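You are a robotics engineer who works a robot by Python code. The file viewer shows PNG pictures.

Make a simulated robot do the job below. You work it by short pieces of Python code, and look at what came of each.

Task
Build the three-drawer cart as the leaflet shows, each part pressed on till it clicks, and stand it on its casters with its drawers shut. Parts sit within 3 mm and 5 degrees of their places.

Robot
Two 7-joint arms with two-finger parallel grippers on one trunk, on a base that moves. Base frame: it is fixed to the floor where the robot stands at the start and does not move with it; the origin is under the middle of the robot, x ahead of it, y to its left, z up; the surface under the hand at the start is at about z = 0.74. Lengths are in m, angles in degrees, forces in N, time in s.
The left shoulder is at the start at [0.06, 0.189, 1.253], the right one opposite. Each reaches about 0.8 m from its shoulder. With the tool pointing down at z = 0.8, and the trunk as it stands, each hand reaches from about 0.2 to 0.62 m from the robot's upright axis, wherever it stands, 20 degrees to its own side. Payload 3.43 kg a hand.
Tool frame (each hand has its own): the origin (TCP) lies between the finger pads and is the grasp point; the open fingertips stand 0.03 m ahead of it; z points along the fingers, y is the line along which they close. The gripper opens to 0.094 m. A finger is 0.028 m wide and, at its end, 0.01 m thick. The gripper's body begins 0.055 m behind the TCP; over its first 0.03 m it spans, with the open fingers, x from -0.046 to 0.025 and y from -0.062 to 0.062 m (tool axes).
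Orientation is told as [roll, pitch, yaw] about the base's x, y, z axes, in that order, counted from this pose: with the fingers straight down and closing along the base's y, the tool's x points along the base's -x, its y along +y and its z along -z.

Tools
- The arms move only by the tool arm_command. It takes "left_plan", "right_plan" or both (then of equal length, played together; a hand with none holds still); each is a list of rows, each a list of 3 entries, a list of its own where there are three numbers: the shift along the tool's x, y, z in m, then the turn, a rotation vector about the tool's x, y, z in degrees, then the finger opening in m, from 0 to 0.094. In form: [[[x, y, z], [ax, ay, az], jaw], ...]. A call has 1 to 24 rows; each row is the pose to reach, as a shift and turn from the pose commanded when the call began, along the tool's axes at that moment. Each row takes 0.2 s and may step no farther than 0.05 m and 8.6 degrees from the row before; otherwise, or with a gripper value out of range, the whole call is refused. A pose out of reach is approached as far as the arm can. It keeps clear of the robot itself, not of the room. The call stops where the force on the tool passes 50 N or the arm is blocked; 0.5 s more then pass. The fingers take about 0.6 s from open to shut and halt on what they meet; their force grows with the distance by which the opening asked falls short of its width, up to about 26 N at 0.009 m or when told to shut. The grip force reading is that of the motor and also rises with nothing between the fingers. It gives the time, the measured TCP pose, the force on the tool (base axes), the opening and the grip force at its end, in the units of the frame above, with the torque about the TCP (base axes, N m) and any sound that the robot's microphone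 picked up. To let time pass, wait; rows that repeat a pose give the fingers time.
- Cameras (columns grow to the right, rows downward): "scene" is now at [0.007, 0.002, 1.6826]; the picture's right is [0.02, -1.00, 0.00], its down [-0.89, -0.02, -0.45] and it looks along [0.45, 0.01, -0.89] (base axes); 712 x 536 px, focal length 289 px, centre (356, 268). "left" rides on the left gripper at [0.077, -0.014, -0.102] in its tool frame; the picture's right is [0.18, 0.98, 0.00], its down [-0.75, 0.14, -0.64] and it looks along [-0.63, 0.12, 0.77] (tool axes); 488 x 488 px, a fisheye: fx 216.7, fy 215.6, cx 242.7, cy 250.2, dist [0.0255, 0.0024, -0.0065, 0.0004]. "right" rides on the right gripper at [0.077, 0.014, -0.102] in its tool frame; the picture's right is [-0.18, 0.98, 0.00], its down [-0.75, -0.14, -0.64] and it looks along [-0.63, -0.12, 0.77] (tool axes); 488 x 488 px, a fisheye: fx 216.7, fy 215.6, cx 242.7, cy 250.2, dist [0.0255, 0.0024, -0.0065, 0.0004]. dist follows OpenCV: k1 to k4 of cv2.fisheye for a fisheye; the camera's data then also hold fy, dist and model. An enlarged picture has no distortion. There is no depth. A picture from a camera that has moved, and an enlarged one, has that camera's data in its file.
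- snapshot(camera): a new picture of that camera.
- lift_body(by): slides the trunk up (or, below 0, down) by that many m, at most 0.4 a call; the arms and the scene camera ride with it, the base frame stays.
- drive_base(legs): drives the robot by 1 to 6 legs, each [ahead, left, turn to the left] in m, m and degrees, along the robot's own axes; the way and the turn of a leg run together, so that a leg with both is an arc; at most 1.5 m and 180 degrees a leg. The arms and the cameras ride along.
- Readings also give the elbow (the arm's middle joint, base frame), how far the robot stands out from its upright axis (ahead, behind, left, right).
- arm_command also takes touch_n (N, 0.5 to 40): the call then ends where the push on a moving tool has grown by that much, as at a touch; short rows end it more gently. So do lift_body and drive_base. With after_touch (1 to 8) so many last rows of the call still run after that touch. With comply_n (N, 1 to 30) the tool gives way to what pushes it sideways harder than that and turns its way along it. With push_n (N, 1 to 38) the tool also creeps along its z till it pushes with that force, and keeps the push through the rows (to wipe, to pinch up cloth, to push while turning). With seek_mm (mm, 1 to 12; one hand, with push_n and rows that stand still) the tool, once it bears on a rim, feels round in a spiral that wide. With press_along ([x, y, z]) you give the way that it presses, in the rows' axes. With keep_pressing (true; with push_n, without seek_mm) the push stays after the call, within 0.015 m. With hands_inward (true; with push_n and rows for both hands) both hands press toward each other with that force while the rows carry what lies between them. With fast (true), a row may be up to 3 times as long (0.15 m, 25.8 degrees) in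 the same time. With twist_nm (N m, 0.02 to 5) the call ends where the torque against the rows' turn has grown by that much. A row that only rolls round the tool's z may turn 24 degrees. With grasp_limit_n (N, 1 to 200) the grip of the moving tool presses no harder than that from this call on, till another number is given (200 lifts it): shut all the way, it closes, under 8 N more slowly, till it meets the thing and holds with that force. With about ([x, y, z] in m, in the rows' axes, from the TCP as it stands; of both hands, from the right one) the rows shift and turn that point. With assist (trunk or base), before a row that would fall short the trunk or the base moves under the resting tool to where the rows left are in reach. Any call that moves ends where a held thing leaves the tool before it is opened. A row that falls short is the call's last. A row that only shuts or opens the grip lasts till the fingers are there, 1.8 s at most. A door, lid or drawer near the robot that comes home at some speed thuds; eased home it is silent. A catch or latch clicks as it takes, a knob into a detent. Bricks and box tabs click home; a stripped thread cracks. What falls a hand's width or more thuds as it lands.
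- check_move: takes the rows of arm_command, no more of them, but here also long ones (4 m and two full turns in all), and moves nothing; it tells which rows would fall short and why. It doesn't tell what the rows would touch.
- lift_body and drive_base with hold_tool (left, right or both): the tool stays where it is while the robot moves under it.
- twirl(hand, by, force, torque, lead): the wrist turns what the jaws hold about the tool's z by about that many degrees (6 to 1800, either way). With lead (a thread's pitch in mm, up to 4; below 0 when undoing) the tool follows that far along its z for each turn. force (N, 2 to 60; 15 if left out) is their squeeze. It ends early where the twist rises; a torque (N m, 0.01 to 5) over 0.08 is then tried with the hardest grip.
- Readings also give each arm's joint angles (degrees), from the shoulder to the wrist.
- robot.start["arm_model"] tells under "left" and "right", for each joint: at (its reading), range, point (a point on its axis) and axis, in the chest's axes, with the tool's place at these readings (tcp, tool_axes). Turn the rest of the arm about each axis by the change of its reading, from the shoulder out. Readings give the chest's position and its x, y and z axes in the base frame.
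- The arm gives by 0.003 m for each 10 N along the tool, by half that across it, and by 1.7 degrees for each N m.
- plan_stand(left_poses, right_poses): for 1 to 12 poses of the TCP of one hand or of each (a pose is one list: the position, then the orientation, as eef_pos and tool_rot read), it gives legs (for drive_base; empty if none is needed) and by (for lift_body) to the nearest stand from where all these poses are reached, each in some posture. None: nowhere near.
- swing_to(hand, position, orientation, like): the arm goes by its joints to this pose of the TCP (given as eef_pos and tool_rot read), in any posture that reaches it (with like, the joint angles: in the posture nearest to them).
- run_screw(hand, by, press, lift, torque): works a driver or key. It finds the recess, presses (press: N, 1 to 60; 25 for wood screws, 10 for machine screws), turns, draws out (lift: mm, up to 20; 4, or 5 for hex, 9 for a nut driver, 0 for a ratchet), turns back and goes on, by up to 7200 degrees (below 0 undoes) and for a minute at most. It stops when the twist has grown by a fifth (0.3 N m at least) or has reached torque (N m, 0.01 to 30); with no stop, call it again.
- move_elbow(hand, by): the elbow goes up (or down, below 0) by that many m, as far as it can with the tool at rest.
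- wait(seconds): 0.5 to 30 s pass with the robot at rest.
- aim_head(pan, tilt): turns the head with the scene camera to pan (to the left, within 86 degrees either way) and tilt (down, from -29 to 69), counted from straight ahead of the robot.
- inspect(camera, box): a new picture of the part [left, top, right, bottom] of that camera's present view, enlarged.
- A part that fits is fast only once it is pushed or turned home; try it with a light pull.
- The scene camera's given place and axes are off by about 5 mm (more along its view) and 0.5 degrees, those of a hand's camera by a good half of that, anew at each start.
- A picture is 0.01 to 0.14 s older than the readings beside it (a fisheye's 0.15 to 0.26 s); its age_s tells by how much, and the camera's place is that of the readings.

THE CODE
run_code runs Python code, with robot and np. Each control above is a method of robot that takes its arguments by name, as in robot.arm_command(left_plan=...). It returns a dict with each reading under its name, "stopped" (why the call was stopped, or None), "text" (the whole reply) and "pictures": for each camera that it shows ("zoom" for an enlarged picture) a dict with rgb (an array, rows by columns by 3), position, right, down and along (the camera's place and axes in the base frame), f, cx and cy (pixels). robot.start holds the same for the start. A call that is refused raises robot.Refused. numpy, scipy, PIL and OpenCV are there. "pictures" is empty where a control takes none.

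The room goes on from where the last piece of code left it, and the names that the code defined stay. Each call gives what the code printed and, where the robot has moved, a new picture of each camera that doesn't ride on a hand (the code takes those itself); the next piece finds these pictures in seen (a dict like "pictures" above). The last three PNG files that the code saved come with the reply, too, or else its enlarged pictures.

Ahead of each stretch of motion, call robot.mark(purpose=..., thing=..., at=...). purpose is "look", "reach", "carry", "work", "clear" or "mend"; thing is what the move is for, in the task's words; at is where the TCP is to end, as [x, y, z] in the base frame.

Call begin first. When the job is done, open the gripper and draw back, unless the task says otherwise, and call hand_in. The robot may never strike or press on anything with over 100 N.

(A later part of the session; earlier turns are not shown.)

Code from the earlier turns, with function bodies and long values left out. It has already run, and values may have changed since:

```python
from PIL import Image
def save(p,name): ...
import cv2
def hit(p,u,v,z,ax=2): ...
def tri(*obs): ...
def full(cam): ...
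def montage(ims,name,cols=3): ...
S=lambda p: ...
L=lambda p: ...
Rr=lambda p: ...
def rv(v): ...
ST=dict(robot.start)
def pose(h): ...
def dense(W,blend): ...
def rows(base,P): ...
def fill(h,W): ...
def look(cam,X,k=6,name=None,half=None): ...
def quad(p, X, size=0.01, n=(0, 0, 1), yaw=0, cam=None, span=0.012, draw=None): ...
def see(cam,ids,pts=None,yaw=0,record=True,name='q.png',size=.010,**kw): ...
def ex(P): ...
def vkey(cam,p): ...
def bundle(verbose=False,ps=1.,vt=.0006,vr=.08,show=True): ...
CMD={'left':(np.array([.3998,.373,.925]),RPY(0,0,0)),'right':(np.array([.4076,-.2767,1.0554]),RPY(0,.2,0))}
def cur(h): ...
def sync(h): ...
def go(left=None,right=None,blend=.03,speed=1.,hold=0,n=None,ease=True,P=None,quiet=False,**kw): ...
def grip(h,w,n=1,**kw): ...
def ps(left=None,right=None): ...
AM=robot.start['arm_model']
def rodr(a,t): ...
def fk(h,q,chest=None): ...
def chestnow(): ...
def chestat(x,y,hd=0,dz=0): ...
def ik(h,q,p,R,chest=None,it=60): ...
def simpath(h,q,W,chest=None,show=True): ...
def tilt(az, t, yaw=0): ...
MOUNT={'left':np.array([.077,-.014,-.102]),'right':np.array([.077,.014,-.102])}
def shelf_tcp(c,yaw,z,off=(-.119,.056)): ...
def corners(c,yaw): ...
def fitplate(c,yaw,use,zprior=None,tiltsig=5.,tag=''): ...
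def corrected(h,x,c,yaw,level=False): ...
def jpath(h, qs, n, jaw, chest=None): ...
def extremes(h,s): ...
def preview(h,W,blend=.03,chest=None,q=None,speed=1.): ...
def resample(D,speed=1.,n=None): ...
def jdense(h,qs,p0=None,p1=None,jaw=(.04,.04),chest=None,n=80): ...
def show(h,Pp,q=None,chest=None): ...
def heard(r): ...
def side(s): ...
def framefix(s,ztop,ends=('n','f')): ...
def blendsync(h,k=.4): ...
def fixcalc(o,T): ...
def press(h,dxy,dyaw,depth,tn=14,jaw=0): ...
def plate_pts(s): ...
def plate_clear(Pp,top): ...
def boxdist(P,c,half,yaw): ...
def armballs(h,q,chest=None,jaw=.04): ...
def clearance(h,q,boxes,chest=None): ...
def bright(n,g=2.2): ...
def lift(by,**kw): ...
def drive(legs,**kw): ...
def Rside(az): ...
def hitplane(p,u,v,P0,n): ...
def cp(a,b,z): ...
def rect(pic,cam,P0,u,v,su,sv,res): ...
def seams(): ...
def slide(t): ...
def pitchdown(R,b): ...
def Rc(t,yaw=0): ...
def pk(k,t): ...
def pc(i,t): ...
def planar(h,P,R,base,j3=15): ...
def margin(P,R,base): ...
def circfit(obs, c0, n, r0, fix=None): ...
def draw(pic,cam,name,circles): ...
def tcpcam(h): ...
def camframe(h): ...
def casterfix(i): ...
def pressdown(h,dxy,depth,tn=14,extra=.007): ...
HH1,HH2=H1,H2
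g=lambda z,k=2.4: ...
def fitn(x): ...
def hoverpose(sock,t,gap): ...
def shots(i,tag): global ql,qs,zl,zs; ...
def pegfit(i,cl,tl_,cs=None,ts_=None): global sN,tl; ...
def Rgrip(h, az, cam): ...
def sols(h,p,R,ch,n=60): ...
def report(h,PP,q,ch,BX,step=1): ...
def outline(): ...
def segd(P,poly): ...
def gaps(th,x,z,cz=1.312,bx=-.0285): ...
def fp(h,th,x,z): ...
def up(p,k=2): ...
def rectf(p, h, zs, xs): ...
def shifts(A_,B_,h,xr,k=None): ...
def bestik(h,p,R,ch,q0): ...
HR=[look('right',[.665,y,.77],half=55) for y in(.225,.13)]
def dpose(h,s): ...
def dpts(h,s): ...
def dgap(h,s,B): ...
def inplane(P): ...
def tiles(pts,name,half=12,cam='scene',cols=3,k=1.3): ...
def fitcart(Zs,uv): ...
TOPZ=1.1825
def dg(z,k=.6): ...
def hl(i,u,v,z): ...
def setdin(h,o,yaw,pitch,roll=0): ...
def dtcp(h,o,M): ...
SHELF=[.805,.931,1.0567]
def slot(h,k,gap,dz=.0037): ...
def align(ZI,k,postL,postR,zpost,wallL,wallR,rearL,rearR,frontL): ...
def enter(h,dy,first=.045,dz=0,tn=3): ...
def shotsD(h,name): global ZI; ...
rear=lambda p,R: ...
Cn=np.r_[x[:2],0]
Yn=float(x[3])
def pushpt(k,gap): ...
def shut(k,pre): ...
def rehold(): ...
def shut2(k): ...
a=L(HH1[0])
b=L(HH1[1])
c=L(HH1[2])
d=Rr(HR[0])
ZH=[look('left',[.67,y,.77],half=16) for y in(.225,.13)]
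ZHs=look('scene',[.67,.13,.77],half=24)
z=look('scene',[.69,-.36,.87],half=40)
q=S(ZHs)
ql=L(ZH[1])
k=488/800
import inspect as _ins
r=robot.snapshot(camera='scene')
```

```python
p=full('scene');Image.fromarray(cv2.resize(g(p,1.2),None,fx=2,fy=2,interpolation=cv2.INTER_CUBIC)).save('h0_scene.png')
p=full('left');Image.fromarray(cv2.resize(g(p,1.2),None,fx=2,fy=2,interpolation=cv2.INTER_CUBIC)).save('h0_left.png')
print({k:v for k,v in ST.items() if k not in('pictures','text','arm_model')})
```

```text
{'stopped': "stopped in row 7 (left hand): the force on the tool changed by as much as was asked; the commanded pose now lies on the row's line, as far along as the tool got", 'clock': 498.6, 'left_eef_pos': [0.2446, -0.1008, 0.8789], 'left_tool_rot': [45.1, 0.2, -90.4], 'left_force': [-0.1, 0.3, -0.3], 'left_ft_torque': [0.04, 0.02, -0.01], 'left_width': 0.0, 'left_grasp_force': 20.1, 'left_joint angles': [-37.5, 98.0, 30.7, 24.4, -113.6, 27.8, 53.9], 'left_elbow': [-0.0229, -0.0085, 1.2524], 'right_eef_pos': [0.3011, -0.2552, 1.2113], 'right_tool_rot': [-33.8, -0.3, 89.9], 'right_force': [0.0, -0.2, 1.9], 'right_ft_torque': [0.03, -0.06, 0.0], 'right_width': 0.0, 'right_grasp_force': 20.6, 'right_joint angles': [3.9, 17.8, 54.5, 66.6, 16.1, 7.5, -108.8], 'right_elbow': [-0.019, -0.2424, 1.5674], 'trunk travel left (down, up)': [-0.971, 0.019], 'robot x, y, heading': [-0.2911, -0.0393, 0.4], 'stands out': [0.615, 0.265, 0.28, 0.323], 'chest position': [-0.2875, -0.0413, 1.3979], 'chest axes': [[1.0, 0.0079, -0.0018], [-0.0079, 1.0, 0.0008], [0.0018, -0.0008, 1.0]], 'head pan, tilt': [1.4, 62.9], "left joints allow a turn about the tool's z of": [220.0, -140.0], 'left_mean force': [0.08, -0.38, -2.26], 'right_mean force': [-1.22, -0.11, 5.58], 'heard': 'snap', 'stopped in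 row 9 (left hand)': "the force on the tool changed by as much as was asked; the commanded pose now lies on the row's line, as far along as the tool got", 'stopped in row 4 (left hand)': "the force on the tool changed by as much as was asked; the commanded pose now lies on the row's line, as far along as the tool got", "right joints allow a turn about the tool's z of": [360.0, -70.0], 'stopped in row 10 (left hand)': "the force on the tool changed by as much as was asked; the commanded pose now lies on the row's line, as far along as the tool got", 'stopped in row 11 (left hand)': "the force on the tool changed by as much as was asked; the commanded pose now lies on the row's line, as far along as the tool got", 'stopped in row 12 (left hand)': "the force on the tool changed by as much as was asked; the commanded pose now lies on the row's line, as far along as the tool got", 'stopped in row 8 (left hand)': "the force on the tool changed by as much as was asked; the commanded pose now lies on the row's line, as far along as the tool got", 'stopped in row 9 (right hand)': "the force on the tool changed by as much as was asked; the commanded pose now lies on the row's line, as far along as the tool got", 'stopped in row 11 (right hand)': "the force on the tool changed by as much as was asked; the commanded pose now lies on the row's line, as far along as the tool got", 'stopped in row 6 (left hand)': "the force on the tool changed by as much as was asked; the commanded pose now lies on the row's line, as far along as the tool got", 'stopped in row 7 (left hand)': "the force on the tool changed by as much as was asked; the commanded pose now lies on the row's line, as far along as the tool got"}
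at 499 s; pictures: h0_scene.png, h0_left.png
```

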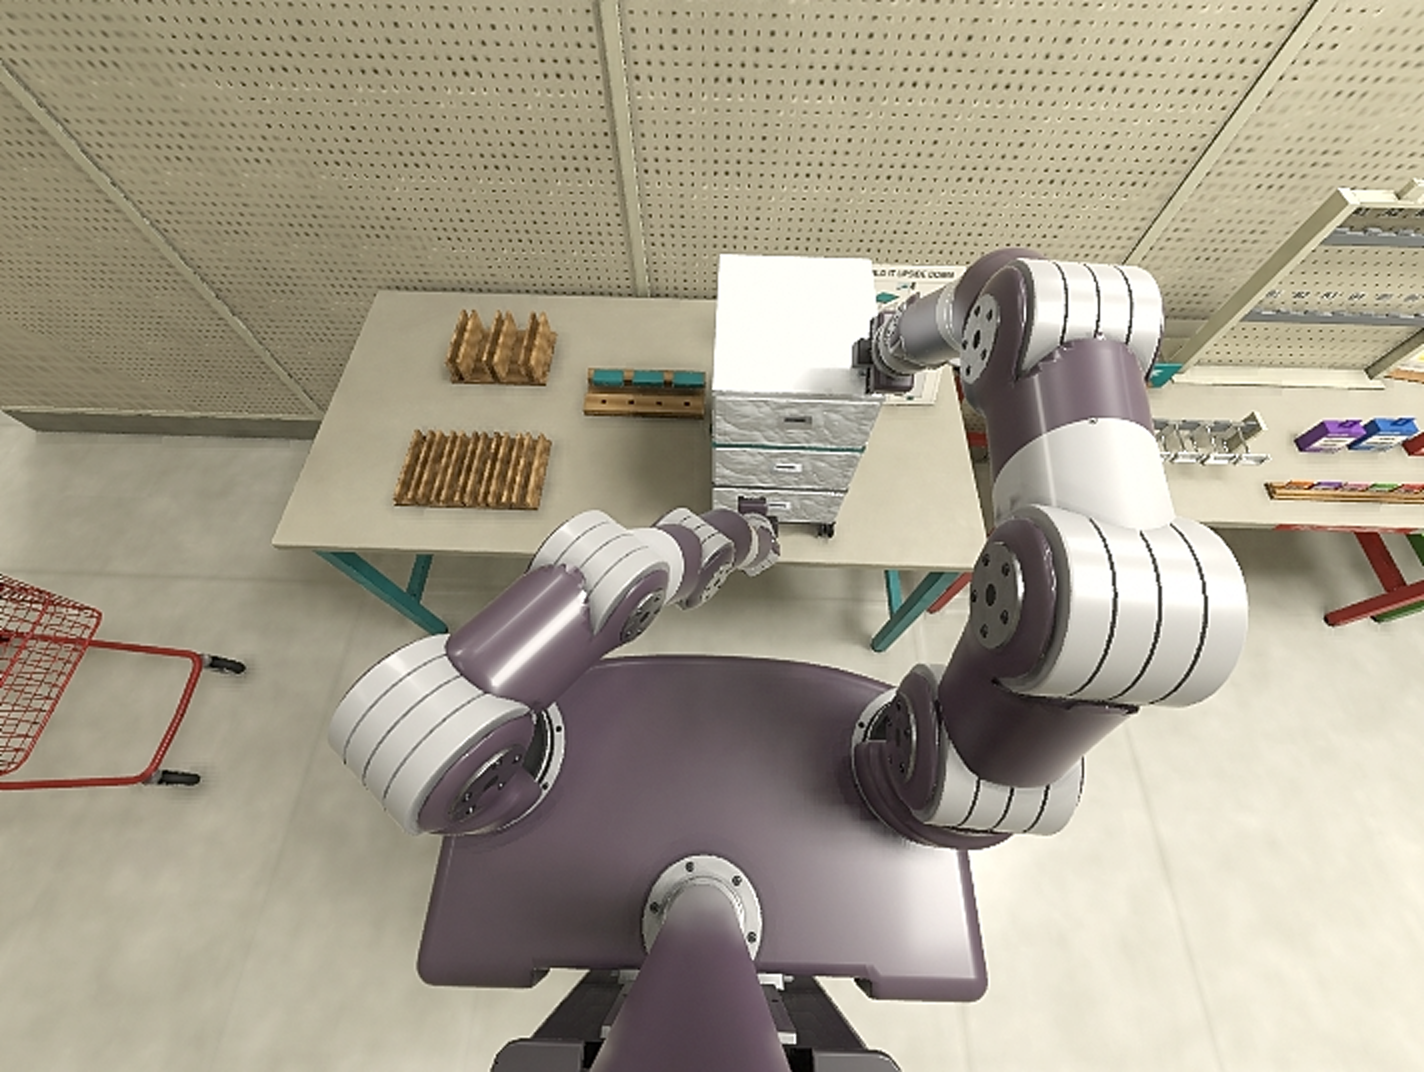

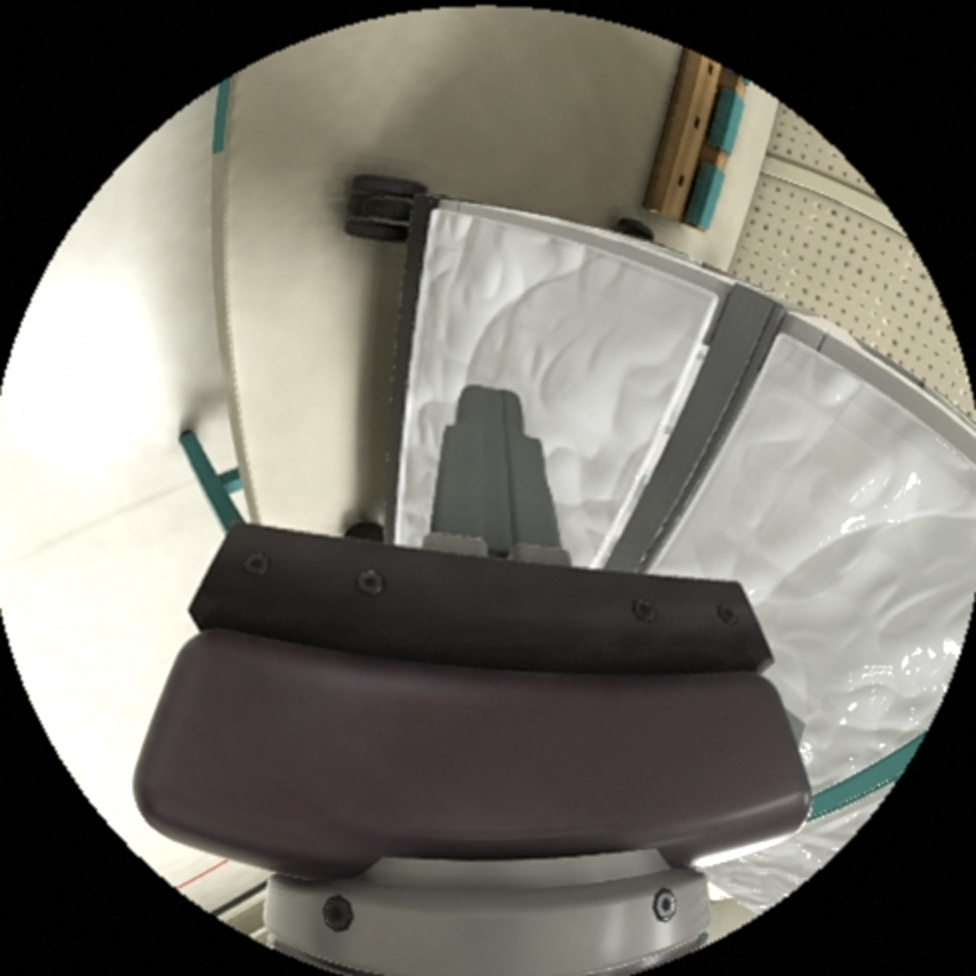

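```python
print(Cn,Yn,TOPZ,SHELF)
Zs=tiles([cp(-.14425,.125,TOPZ),cp(-.14425,-.125,TOPZ),cp(.14425,.125,TOPZ),cp(.14425,-.125,TOPZ)],'h0_corners.png',half=12,cols=2,k=.6)
Zb=tiles([cp(-.153,0,s+.0768) for s in SHELF],'h0_br.png',half=16,cols=2,k=.8)
z=look('scene',[.66,.135,.775],half=36,name='h0_handles.png')
print(Zs[0]['rgb'].shape)
```

```text
[ 0.4157 -0.1567  0.    ] -0.45209592234752094 1.1825 [0.805, 0.931, 1.0567]
(536, 712, 3)
at 499 s; pictures: h0_corners.png, h0_br.png, h0_handles.png
```

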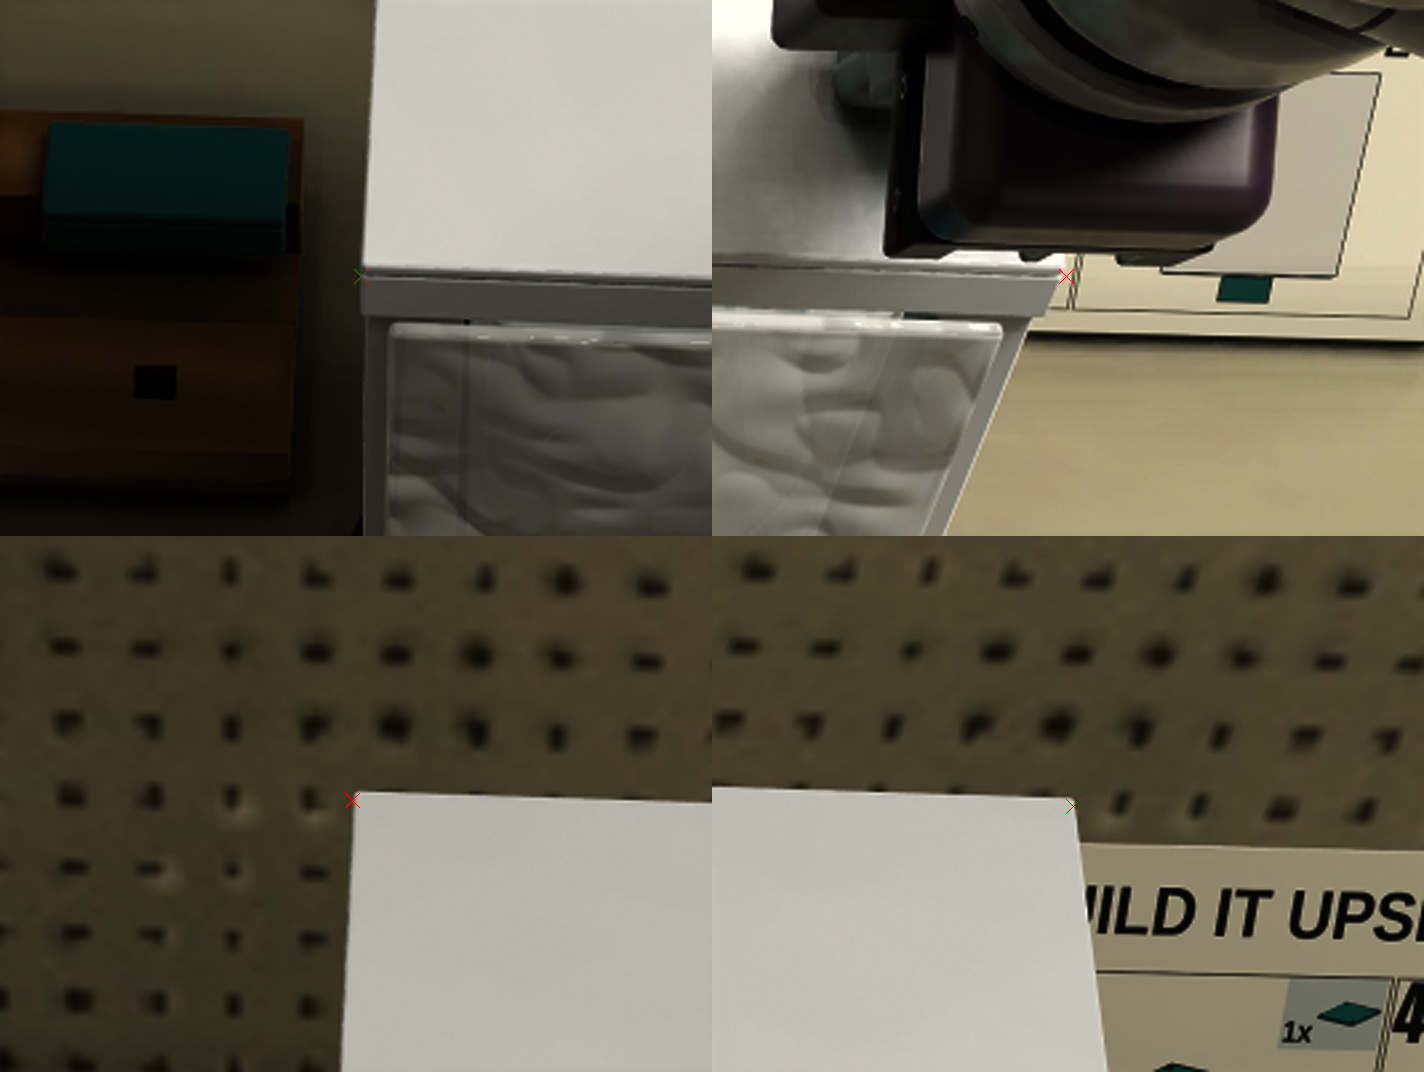

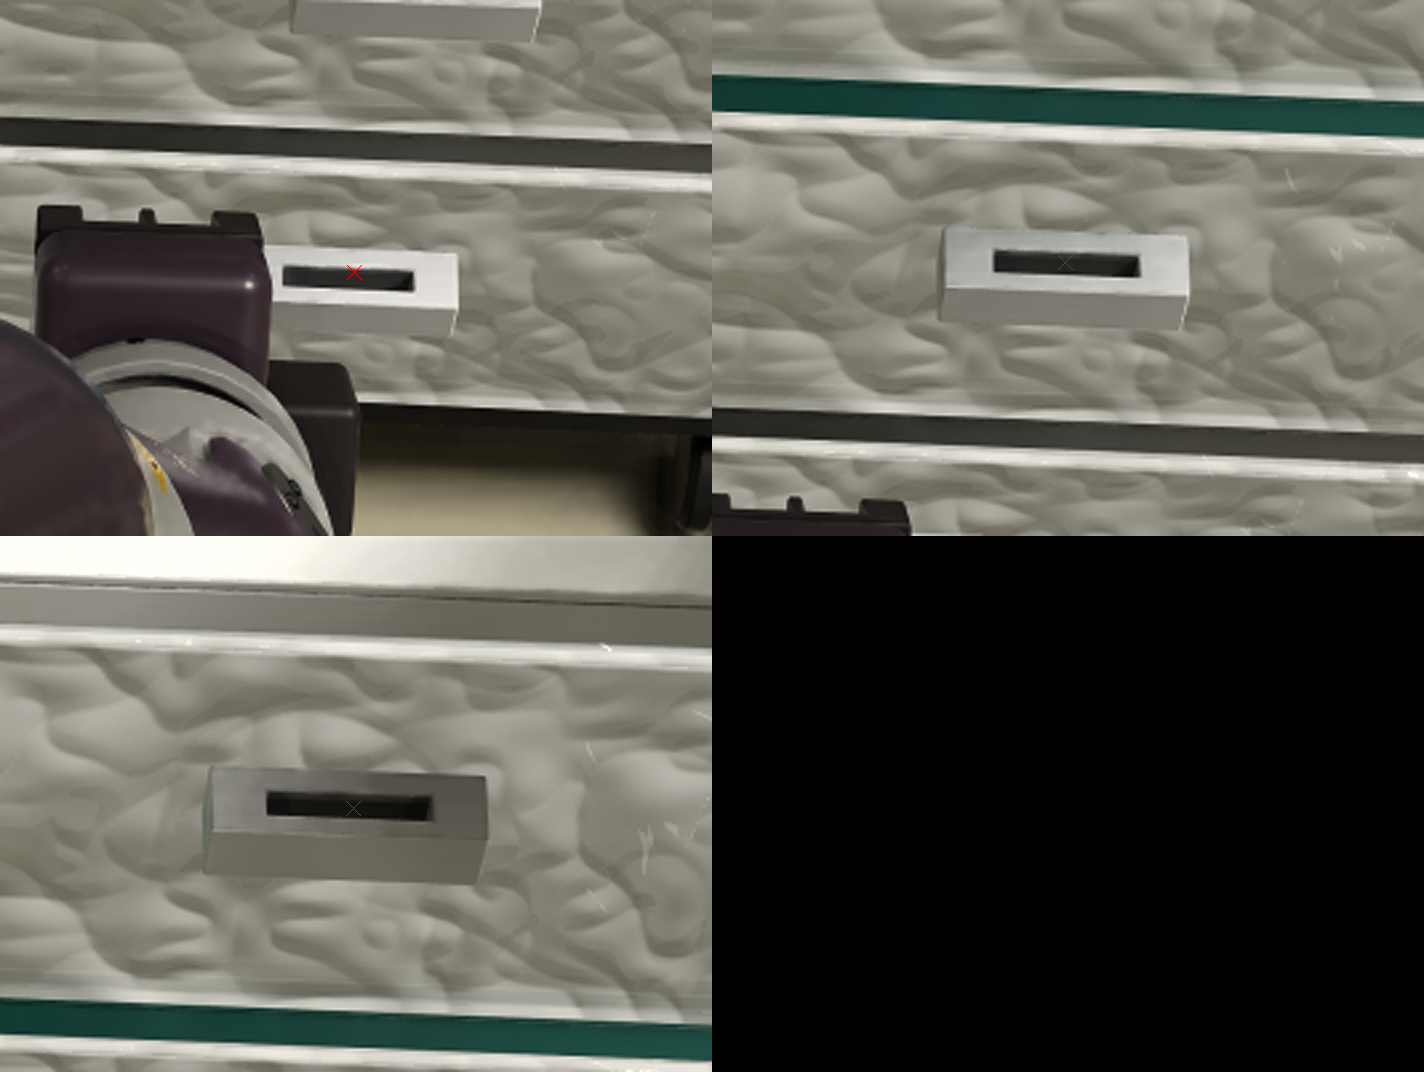

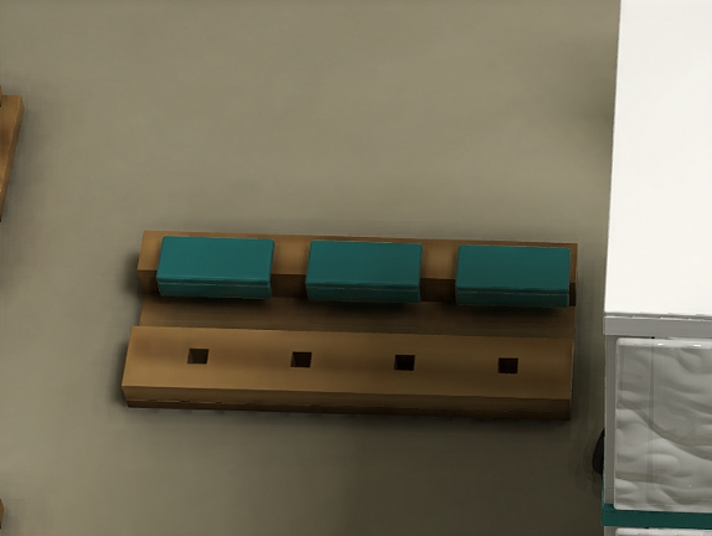

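```python
xf=fitcart(Zs,[(363,273),(1064-712,274),(356,792-536),(1074-712,799-536)])
uvs=[[(283,266),(415,271),(282,286),(414,292)],[(993-712,250),(1141-712,256),(993-712,272),(1140-712,278)],[(267,791-536),(434,796-536),(266,816-536),(433,822-536)]]
for zb,s,uv in zip(Zb,SHELF,uvs):
    P_=np.array([hit(S(zb),u,v,s+.0768) for u,v in uv]);print(np.round(P_,4).tolist(),'centre',np.round(P_.mean(0),4))
import os,glob
fs=sorted(glob.glob('*.png'),key=os.path.getmtime);print([f_ for f_ in fs][:60])
print(np.round(AM['left']['range']),np.round(AM['right']['range']))
```

```text
cart top [ 0.4162 -0.1568  1.1832 -0.5453] res px [-2.1 -2.8  2.5 -2.3 -2.5  3.1  2.   2.8]
[[0.2636, -0.1388, 0.8818], [0.2633, -0.1699, 0.8818], [0.2582, -0.1385, 0.8818], [0.2576, -0.1695, 0.8818]] centre [ 0.2607 -0.1542  0.8818]
[[0.2651, -0.1403, 1.0078], [0.2647, -0.1716, 1.0078], [0.2596, -0.1401, 1.0078], [0.2591, -0.1712, 1.0078]] centre [ 0.2621 -0.1558  1.0078]
[[0.266, -0.1395, 1.1335], [0.2659, -0.1708, 1.1335], [0.2601, -0.1392, 1.1335], [0.2598, -0.1704, 1.1335]] centre [ 0.263  -0.155   1.1335]
['left.png', 'right.png', 'c1.png', 'c2.png', 'q2.png', 'q.png', 'q_right.png', 'q_scene.png', 'a.png', 'c.png', 'b.png', 'l1.png', 's1.png', 'l2.png', 's2.png', 'r1.png', 'r3.png', 'r2.png', 'k2.png', 'l3.png', 's3.png', 'l4.png', 's4.png', 'k1.png', 'l5.png', 's5.png', 'l6.png', 's6.png', 'lf0.png', 'lf1.png', 'r4.png', 'e1.png', 'r5.png', 'ch.png', 'cc.png', 'ww.png', 'bl.png', 'br.png', 'pf.png', 'seam.png', 'n33.png', 'leg.png', 'sd.png', 'e2.png', 'col.png', 'e3.png', 'hr.png', 't2.png', 'lr.png', 't4.png', 't5.png', 'p3.png', 'p1.png', 'd1.png', 't1.png', 't6.png', 'rr.png', 't3.png', 'ins.png', 'll.png']
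[[-129.  129.]
 [ -18.  155.]
 [ -26.   95.]
 [   2.  147.]
 [-164.  164.]
 [-115.   55.]
 [-172.  172.]] [[-129.  129.]
 [ -18.  155.]
 [ -26.   95.]
 [   2.  147.]
 [-164.  164.]
 [-115.   55.]
 [-172.  172.]]
at 499 s; pictures: none, as the robot has not moved
```

View /workdir/runs/start0/lf0.png

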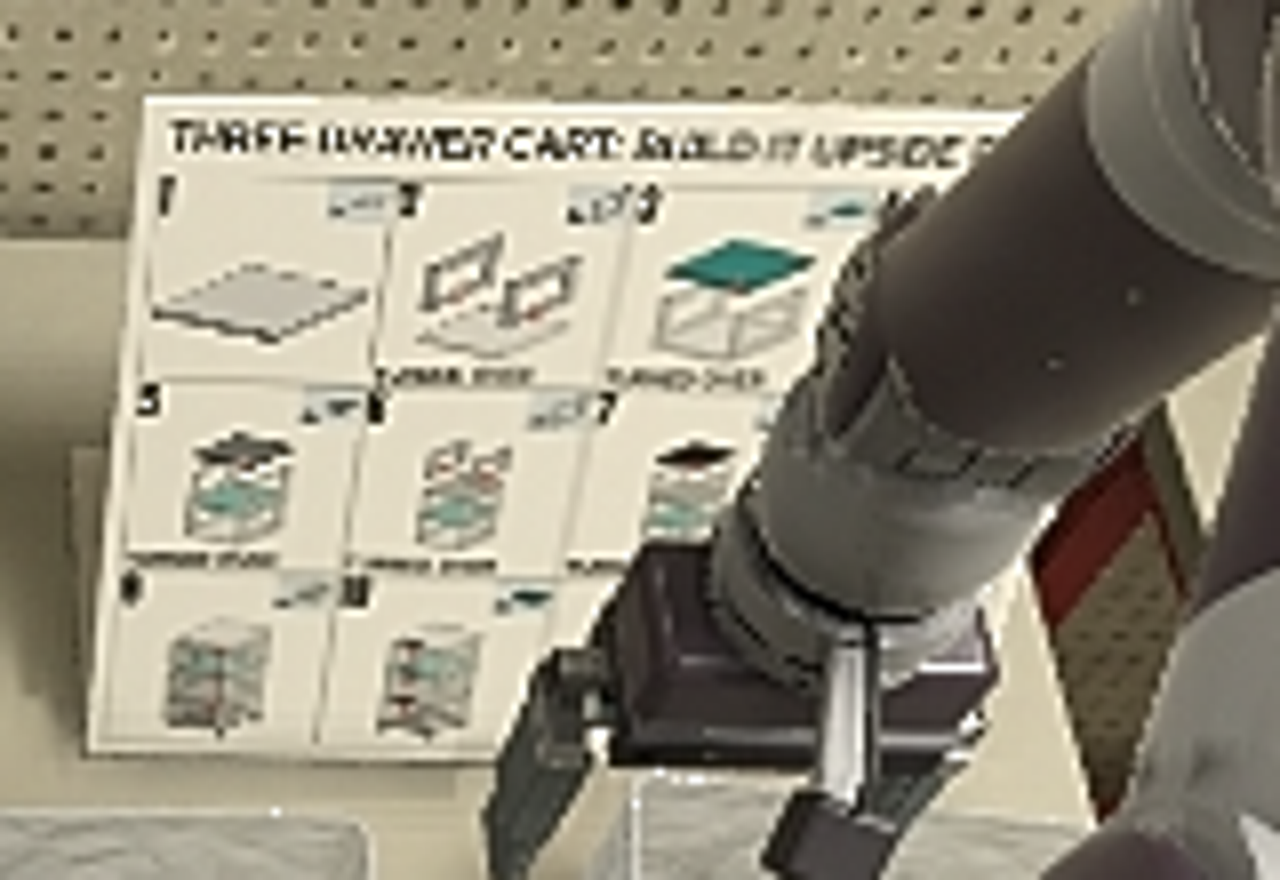

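View /workdir/runs/start0/lf1.png

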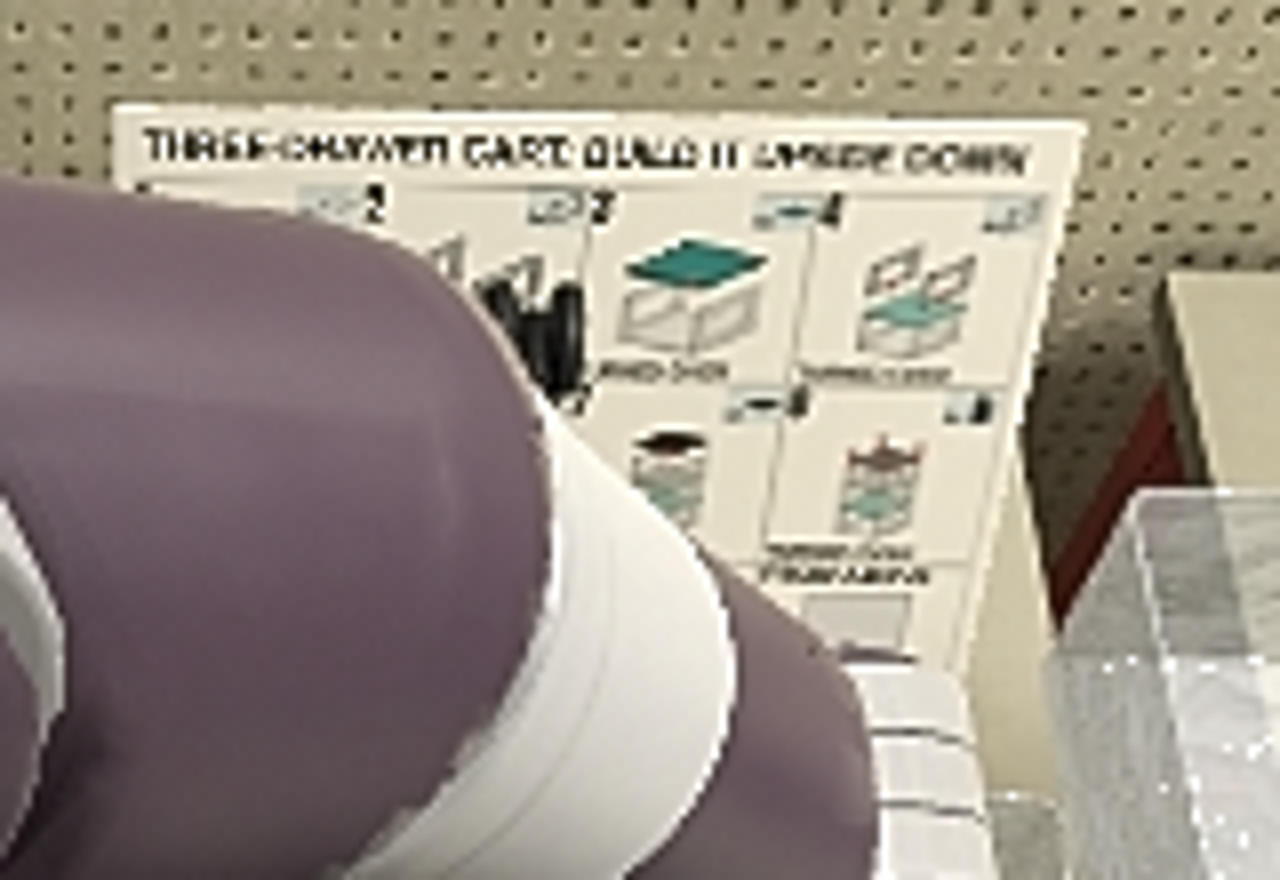

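```python
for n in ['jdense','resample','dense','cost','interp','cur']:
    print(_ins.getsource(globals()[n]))
Cn=np.array([.4162,-.1568,0]);Yn=-.55;Dn=rv([0,0,Yn])
BX={'cart':(cp(-.001,0,.98),[.1455,.125,.2025],Yn),'brk':(cp(-.153,0,1.0),[.008,.0265,.135],Yn),'table':([.55,.1,.72],[.34,.8,.02],0)}
TT=28;RHn=Rc(TT)
def tcp_from_tip(tip,R): return np.array(tip)-.03*R[:,2]
HY=[.2293,.1345,.039]
q0=np.array(ST['left_joint angles'])
for bx,dz in((-.02,0),(-.04,-.03)):
    print('pick stand',bx,dz)
    for y in HY:
        P_=tcp_from_tip([.6555,y,.772],RHn);print(y,{k_:round(v,2) for k_,v in planar('left',P_,RHn,(bx,-.045,0,dz)).items()})
        q_,e_=ik('left',[0,90,15,25,0,15,0],P_,RHn,chestat(bx,-.045,0,dz));print('   ',np.round(q_),round(e_,4),clearance('left',q_,BX,chestat(bx,-.045,0,dz)))
for bx,dz in((-.22,-.03),(-.26,-.03),(-.26,0)):
    print('fit stand',bx,dz)
    for s in SHELF:
        P_=tcp_from_tip([.244,-.155,s+.0768+.018],RHn)
        q_,e_=ik('left',[-40,50,15,70,-50,25,90],P_,RHn,chestat(bx,-.045,0,dz));print('   ',np.round(q_),round(e_,4),clearance('left',q_,BX,chestat(bx,-.045,0,dz)))
```

```text
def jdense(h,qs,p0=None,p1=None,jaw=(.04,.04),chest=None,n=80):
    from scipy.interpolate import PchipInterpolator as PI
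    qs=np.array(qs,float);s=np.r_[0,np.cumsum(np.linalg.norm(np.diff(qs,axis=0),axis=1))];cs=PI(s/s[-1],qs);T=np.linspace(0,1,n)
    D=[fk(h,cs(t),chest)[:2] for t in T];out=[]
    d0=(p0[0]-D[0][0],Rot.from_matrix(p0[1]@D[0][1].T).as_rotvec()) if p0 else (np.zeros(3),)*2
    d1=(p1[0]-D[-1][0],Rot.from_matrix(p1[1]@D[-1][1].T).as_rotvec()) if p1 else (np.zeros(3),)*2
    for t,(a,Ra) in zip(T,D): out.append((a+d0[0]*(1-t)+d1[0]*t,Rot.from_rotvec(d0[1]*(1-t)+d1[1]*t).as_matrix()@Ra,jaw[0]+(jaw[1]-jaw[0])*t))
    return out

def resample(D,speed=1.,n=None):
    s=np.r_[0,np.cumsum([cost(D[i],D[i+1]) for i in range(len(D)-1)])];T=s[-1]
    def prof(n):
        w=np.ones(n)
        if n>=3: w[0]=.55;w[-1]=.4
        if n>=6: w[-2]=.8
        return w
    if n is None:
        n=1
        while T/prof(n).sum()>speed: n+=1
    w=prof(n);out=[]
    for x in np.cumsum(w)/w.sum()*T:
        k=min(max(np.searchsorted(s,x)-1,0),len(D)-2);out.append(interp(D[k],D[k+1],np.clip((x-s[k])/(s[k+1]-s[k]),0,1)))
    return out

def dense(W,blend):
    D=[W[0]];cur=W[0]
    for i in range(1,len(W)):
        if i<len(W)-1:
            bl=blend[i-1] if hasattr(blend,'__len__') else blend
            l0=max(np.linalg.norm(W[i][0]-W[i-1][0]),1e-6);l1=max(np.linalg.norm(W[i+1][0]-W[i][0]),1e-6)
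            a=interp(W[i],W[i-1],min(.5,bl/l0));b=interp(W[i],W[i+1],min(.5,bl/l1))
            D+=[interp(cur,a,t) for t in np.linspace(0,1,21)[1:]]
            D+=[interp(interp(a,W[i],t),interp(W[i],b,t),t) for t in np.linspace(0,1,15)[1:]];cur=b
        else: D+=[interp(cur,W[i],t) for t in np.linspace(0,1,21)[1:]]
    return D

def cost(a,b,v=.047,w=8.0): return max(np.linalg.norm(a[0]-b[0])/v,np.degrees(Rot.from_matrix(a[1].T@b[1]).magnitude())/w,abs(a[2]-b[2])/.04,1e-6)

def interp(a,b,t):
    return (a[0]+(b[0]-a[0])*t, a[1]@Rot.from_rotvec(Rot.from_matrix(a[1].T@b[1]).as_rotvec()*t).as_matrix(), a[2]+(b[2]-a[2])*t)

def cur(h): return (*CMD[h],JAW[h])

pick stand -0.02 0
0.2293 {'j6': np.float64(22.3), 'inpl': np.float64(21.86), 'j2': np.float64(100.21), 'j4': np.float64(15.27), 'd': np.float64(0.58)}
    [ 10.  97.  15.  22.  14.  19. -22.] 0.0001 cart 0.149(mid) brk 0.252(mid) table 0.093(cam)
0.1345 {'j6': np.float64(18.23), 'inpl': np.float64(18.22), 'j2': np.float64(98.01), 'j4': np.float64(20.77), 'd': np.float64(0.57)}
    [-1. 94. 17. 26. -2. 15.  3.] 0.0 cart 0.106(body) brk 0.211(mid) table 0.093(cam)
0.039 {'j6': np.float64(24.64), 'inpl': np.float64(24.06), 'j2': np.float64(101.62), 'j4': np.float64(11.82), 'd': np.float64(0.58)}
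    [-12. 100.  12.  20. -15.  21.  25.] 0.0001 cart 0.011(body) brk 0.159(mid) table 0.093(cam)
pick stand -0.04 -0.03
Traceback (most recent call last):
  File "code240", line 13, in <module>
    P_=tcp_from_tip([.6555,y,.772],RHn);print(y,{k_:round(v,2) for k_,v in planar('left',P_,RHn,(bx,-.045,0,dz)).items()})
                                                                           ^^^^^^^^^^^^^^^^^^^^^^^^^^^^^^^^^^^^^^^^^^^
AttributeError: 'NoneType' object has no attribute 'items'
at 499 s; pictures: none, as the robot has not moved
```

```python
for bx,dz in((-.01,-.02),(-.02,-.04),(-.005,0)):
    print('pick stand',bx,dz)
    for y in HY:
        P_=tcp_from_tip([.6555,y,.772],RHn);s_=planar('left',P_,RHn,(bx,-.045,0,dz))
        q_,e_=ik('left',[0,90,15,25,0,15,0],P_,RHn,chestat(bx,-.045,0,dz));print('   ',np.round(q_),round(e_,4),'d',s_ and round(s_['d'],3),clearance('left',q_,BX,chestat(bx,-.045,0,dz)))
for bx,dz in((-.22,-.02),(-.25,-.02),(-.28,-.02)):
    print('fit stand',bx,dz)
    for s in SHELF:
        P_=tcp_from_tip([.244,-.155,s+.0768+.018],RHn)
        q_,e_=ik('left',[-40,50,15,70,-50,25,90],P_,RHn,chestat(bx,-.045,0,dz));print('   ',np.round(q_),round(e_,4),clearance('left',q_,BX,chestat(bx,-.045,0,dz)))
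```

```text
pick stand -0.01 -0.02
    [ 10.  85.  26.  27.  17.  15. -26.] 0.0002 d 0.562 cart 0.151(mid) brk 0.256(mid) table 0.093(cam)
    [-1. 83. 25. 32. -3. 11.  4.] 0.0001 d 0.555 cart 0.106(body) brk 0.215(mid) table 0.093(cam)
    [-12.  87.  25.  25. -19.  17.  29.] 0.0 d 0.565 cart 0.011(body) brk 0.161(mid) table 0.093(cam)
pick stand -0.02 -0.04
    [ 10.  83.  24.  29.  16.  17. -23.] 0.0 d 0.562 cart 0.150(mid) brk 0.253(mid) table 0.093(cam)
    [-1. 81. 25. 33. -2. 13.  3.] 0.0001 d 0.555 cart 0.106(body) brk 0.212(mid) table 0.093(cam)
    [-12.  85.  23.  27. -17.  19.  27.] 0.0 d 0.565 cart 0.011(body) brk 0.159(mid) table 0.093(cam)
pick stand -0.005 0
    [ 10.  90.  24.  24.  18.  15. -26.] 0.0 d 0.567 cart 0.152(mid) brk 0.258(mid) table 0.093(cam)
    [-1. 88. 24. 30. -3. 10.  4.] 0.0001 d 0.56 cart 0.106(body) brk 0.216(mid) table 0.093(cam)
    [-12.  92.  23.  22. -20.  17.  30.] 0.0 d 0.57 cart 0.011(body) brk 0.162(mid) table 0.093(cam)
fit stand -0.22 -0.02
    [-46.  44.  38.  73. -76.  20. 118.] 0.0001 cart 0.024(body) brk 0.010(body) table 0.225(body)
    [-46.  32.  22.  90. -54.  25.  93.] 0.0 cart 0.024(body) brk 0.011(body) table 0.350(body)
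    [-46.  24.  10.  93. -33.  38.  69.] 0.0 cart 0.070(body) brk 0.105(body) table 0.476(body)
fit stand -0.25 -0.02
    [-43.  49.  32.  71. -71.  20. 109.] 0.0001 cart 0.024(body) brk 0.010(body) table 0.225(body)
    [-43.  37.  19.  86. -49.  25.  85.] 0.0 cart 0.024(body) brk 0.011(body) table 0.350(body)
    [-43.  28.   7.  88. -31.  39.  64.] 0.0 cart 0.070(body) brk 0.105(body) table 0.476(body)
fit stand -0.28 -0.02
    [-40.  55.  24.  69. -63.  20.  98.] 0.0001 cart 0.024(body) brk 0.010(body) table 0.225(body)
    [-40.  42.  15.  82. -43.  26.  77.] 0.0001 cart 0.025(body) brk 0.011(body) table 0.350(body)
    [-40.  33.   5.  83. -28.  40.  59.] 0.0002 cart 0.070(body) brk 0.105(body) table 0.476(body)
at 499 s; pictures: none, as the robot has not moved
```

```python
sync('left');sync('right')
BPK=np.array([-.02,-.045]);BFT=np.array([-.25,-.045]);DZH=-.04
bnow=np.array(ST['robot x, y, heading']);ch0=chestnow();dzl=ch0[0][2]-(1.253+DZH);print('lower by',dzl)
# travel poses as they will be at the pick stand -> now
def tonow(P,R,b):
    D_=rv([0,0,bnow[2]]);return np.r_[bnow[:2],0]+D_@(np.array(P)-np.r_[b,0])+[0,0,dzl],D_@R
PPRE=tcp_from_tip([.6555,HY[0],.772],RHn)-.075*RHn[:,2]
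pl,Rl=tonow(PPRE,RHn,BPK)
RPK=tilt(25,24,70);PPK=np.array([.225,-.47,1.03])
pr,Rr_=tonow(PPK,RPK,BFT)
print(pl,pr)
qr,e_=ik('right',[34,40,15,80,35,35,-140],pr,Rr_);print('right',np.round(qr),e_)
for b in(BFT,(BFT+BPK)/2,BPK): print(clearance('right',qr,BX,chestat(*b,0,DZH)))
print('cam right at fit',PPK+RPK@MOUNT['right'])
ql,e_=ik('left',[10,70,20,50,16,17,-23],pl,Rl);print('left',np.round(ql),e_)
q0=np.array(ST['left_joint angles']);p0,R0_=CMD['left']
q1,_=ik('left',q0,p0+[-.045,.01,.03],R0_);print(np.round(q1))
q2=np.array([-16,72,22,62,-55,22,45.]);print(np.round(fk('left',q2)[0],3))
DLf=jdense('left',[q0,q1,q2,ql],p0=CMD['left'],p1=(pl,Rl),jaw=(0,.084))
WR_=fill('right',[(CMD['right'][0]+[-.004,-.006,.035],None,0),([.255,-.38,1.26],tilt(10,28,80),.04),(pr,Rr_,.08)])
DRt=dense(WR_,.03)
n_=max(len(resample(DLf)),len(resample(DRt)));PL=resample(DLf,n=n_);PR=resample(DRt,n=n_);print(n_)
report('left',PL,q0,None,BX,step=2);report('right',PR,np.array(ST['right_joint angles']),None,BX,step=2)
r=robot.check_move(left_plan=rows(CMD['left'],PL),right_plan=rows(CMD['right'],PR));print(r['text'])
```

```text
lower by 0.18490000000000006
[0.3332 0.2394 1.0496] [ 0.1869 -0.461   1.2149]
right [  39.   34.   19.   88.   41.   34. -142.] 7.5455031047217435e-06
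cart 0.163(body) brk 0.248(body) table 0.323(body)
cart 0.132(body) brk 0.230(body) table 0.316(body)
cart 0.130(body) brk 0.171(upper) table 0.316(body)
cam right at fit [ 0.153  -0.5528  1.097 ]
left [ 11.  59.  35.  50.  33.   9. -42.] 0.00013372989037617502
[ -40.   78.   54.   29. -122.   32.   67.]
[0.254 0.078 0.977]
18
[ 0.223 -0.101  0.89 ] [ -39.   90.   42.   25. -119.   30.   60.] 0.000 cart 0.042(body) brk 0.029(body) table 0.160(body) tip 0.026 0.030 0.129
[ 0.217 -0.065  0.923] [ -37.   75.   50.   34. -112.   30.   63.] 0.000 cart 0.037(body) brk 0.031(body) table 0.195(body) tip 0.034 0.069 0.161
[ 0.235 -0.025  0.937] [-32.  74.  44.  41. -98.  28.  58.] 0.000 cart 0.005(body) brk 0.061(body) table 0.208(body) tip 0.022 0.110 0.173
[0.245 0.013 0.951] [-27.  72.  38.  47. -83.  27.  53.] 0.000 cart 0.019(body) brk 0.075(body) table 0.226(body) tip 0.053 0.150 0.185
[0.25  0.047 0.964] [-22.  71.  32.  54. -69.  25.  49.] 0.000 cart 0.029(body) brk 0.084(body) table 0.245(body) tip 0.087 0.185 0.198
[0.254 0.077 0.976] [-16.  71.  26.  59. -54.  22.  43.] 0.000 cart 0.023(body) brk 0.112(body) table 0.264(body) tip 0.115 0.213 0.208
[0.264 0.107 0.989] [-10.  71.  19.  64. -36.  19.  34.] 0.000 cart 0.055(body) brk 0.152(body) table 0.285(body) tip 0.142 0.241 0.220
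[0.295 0.156 1.017] [ 0. 71. 11. 70. -5. 12.  6.] 0.000 cart 0.122(body) brk 0.220(body) table 0.322(body) tip 0.188 0.288 0.248
[0.328 0.223 1.045] [  9.  64.  23.  61.  34.   8. -40.] 0.000 cart 0.191(body) brk 0.290(body) table 0.343(body) tip 0.254 0.358 0.278
[0.333 0.239 1.05 ] [ 11.  61.  30.  55.  39.   8. -49.] 0.000 cart 0.207(body) brk 0.306(body) table 0.344(cam) tip 0.271 0.376 0.283
[ 0.3   -0.257  1.22 ] [   4.   17.   54.   67.   16.    8. -109.] 0.000 cart 0.070(body) brk 0.107(body) table 0.491(body) tip 0.013 0.106 0.455
[ 0.293 -0.272  1.245] [   7.   13.   54.   68.   18.   13. -111.] 0.000 cart 0.094(body) brk 0.138(body) table 0.517(body) tip 0.038 0.130 0.480
[ 0.283 -0.302  1.251] [  11.   11.   56.   66.   25.   18. -119.] 0.000 cart 0.108(body) brk 0.160(body) table 0.524(body) tip 0.047 0.152 0.485
[ 0.272 -0.332  1.254] [  16.   10.   57.   65.   28.   22. -123.] 0.000 cart 0.119(body) brk 0.183(body) table 0.529(body) tip 0.068 0.176 0.489
[ 0.261 -0.362  1.257] [  21.   11.   56.   64.   30.   27. -126.] 0.000 cart 0.134(body) brk 0.208(body) table 0.535(body) tip 0.093 0.202 0.491
[ 0.246 -0.39   1.253] [  26.   12.   56.   63.   32.   31. -128.] 0.000 cart 0.150(body) brk 0.230(body) table 0.534(body) tip 0.116 0.225 0.487
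[ 0.227 -0.413  1.241] [  30.   13.   56.   62.   33.   34. -131.] 0.000 cart 0.162(body) brk 0.247(body) table 0.526(body) tip 0.136 0.242 0.474
[ 0.208 -0.436  1.229] [  34.   15.   56.   61.   34.   37. -132.] 0.000 cart 0.177(body) brk 0.266(body) table 0.518(body) tip 0.160 0.261 0.462
[ 0.191 -0.456  1.217] [  38.   17.   55.   60.   34.   40. -133.] 0.000 cart 0.193(body) brk 0.284(body) table 0.512(body) tip 0.184 0.280 0.450
[ 0.187 -0.461  1.215] [  39.   18.   55.   60.   34.   41. -133.] 0.000 cart 0.198(body) brk 0.288(body) table 0.511(body) tip 0.189 0.285 0.448
every row is in reach
at 499 s; pictures: scene
```

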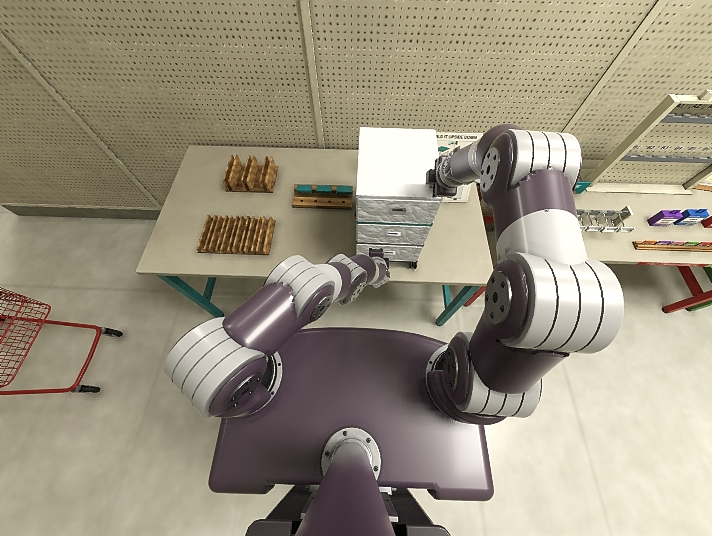

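```python
RTR=Rc(14);PTR=np.array([.585,HY[0],.875])
pl,Rl=tonow(PTR,RTR,BPK)
ql,e_=ik('left',[10,60,30,50,16,17,-23],pl,Rl);print('left',np.round(ql),e_)
q1,_=ik('left',q0,p0+[-.05,.012,.03],rv([0,5,0])@R0_);print(np.round(q1))
q2=np.array([-16,62,38,66,-65,26,45.]);print(np.round(fk('left',q2)[0],3))
DLf=jdense('left',[q0,q1,q2,ql],p0=CMD['left'],p1=(pl,Rl),jaw=(0,.084))
n_=max(len(resample(DLf)),len(resample(DRt)));PL=resample(DLf,n=n_);PR=resample(DRt,n=n_);print(n_)
report('left',PL,q0,None,BX,step=1)
r=robot.check_move(left_plan=rows(CMD['left'],PL),right_plan=rows(CMD['right'],PR));print(r['text'])
```

```text
left [ 10.  62.  26.  52.   6.  27. -15.] 4.209520031153559e-05
[ -39.   76.   53.   32. -120.   28.   64.]
[0.174 0.12  0.969]
18
[ 0.222 -0.101  0.887] [ -39.   89.   41.   26. -118.   27.   59.] 0.000 cart 0.040(body) brk 0.027(body) table 0.161(body) tip 0.028 0.030 0.125
[ 0.196 -0.089  0.912] [ -39.   75.   53.   33. -119.   27.   64.] 0.000 cart 0.062(body) brk 0.047(body) table 0.199(body) tip 0.055 0.056 0.149
[ 0.203 -0.062  0.929] [ -36.   70.   52.   39. -113.   27.   61.] 0.000 cart 0.047(body) brk 0.039(body) table 0.212(body) tip 0.050 0.077 0.165
[ 0.203 -0.032  0.936] [ -34.   68.   51.   44. -106.   27.   59.] 0.000 cart 0.037(body) brk 0.060(body) table 0.218(body) tip 0.051 0.107 0.172
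[ 0.201 -0.002  0.942] [ -31.   66.   49.   49. -100.   26.   57.] 0.000 cart 0.032(body) brk 0.089(body) table 0.224(body) tip 0.065 0.139 0.177
[0.196 0.026 0.947] [-28.  65.  47.  53. -93.  26.  55.] 0.000 cart 0.038(body) brk 0.116(body) table 0.230(body) tip 0.089 0.169 0.181
[0.19  0.052 0.952] [-25.  63.  45.  57. -87.  26.  53.] 0.000 cart 0.062(body) brk 0.136(body) table 0.236(body) tip 0.115 0.198 0.186
[0.183 0.076 0.957] [-23.  63.  43.  61. -80.  26.  51.] 0.000 cart 0.088(body) brk 0.146(fore) table 0.241(body) tip 0.141 0.224 0.192
[0.177 0.098 0.963] [-20.  62.  40.  64. -74.  26.  49.] 0.000 cart 0.103(body) brk 0.153(fore) table 0.247(body) tip 0.164 0.248 0.197
[0.174 0.116 0.968] [-17.  62.  37.  67. -67.  26.  46.] 0.000 cart 0.105(fore) brk 0.162(fore) table 0.253(body) tip 0.183 0.268 0.203
[0.177 0.133 0.973] [-13.  63.  34.  68. -60.  26.  43.] 0.000 cart 0.103(fore) brk 0.172(fore) table 0.259(body) tip 0.196 0.282 0.207
[0.182 0.149 0.978] [-10.  64.  30.  70. -51.  25.  38.] 0.000 cart 0.107(fore) brk 0.187(fore) table 0.267(body) tip 0.208 0.296 0.212
[0.19  0.165 0.985] [ -6.  65.  25.  71. -41.  25.  31.] 0.000 cart 0.115(body) brk 0.204(body) table 0.279(body) tip 0.219 0.309 0.217
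[0.207 0.181 0.995] [ -1.  67.  20.  72. -29.  24.  21.] 0.000 cart 0.131(body) brk 0.225(body) table 0.296(body) tip 0.227 0.320 0.226
[0.237 0.2   1.012] [  3.  68.  15.  71. -16.  24.   8.] 0.000 cart 0.155(body) brk 0.253(body) table 0.318(body) tip 0.236 0.333 0.242
[0.272 0.218 1.032] [ 7. 68. 12. 68. -4. 24. -4.] 0.000 cart 0.181(body) brk 0.280(body) table 0.340(body) tip 0.250 0.349 0.262
[0.299 0.232 1.05 ] [  9.  69.  10.  66.   3.  23. -12.] 0.000 cart 0.199(body) brk 0.298(body) table 0.358(body) tip 0.263 0.363 0.281
[0.312 0.239 1.06 ] [ 10.  69.  10.  65.   6.  23. -15.] 0.000 cart 0.207(body) brk 0.306(body) table 0.367(body) tip 0.270 0.371 0.291
every row is in reach
at 499 s; pictures: scene
```

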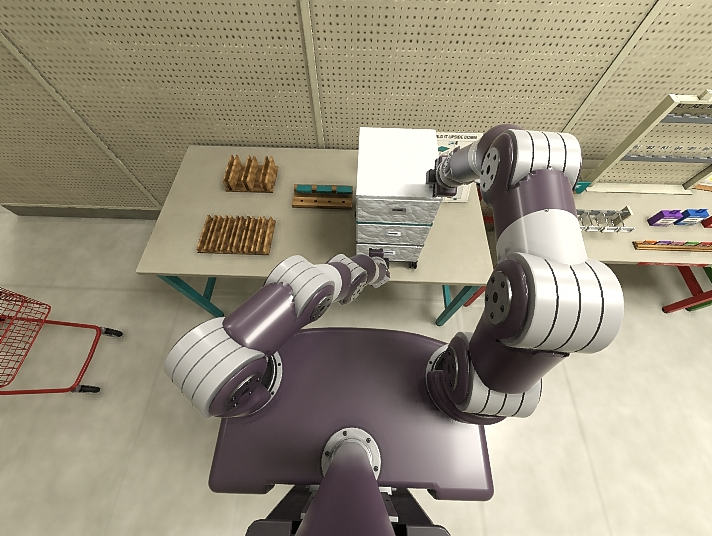

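```python
robot.mark(purpose='clear',thing='bottom drawer and cart top',at=pl.tolist())
r=go(P={'left':PL,'right':PR})
print(ST['chest position'])
```

```text
t 503.5 stopped: None
  left [0.3101, 0.2398, 1.0603] [0.1, -13.9, 0.5] F [1.7, 0.2, 0.5] T [-0.02, 0.0, -0.01] w 0.084 g 0.1 q [10.0, 66.8, 12.9, 63.2, 5.8, 23.5, -15.0]
  right [0.1864, -0.459, 1.2159] [-17.6, -16.5, 73.2] F [0.5, 0.6, 0.3] T [0.03, -0.02, 0.05] w 0.0802 g 0.0 q [38.6, 16.9, 56.1, 60.2, 34.0, 40.5, -133.7]
  | left joints allow a turn about the tool's z of: [150.0, -180.0]
  | right joints allow a turn about the tool's z of: [310.0, -40.0]
  read-cmd left [-1.9  0.6  0.4  0.1  0.1  0.1]
  read-cmd right [-0.5  2.   1.  -0.2 -0.1  0.2]
[-0.287, -0.0408, 1.398]
at 504 s; pictures: scene
```

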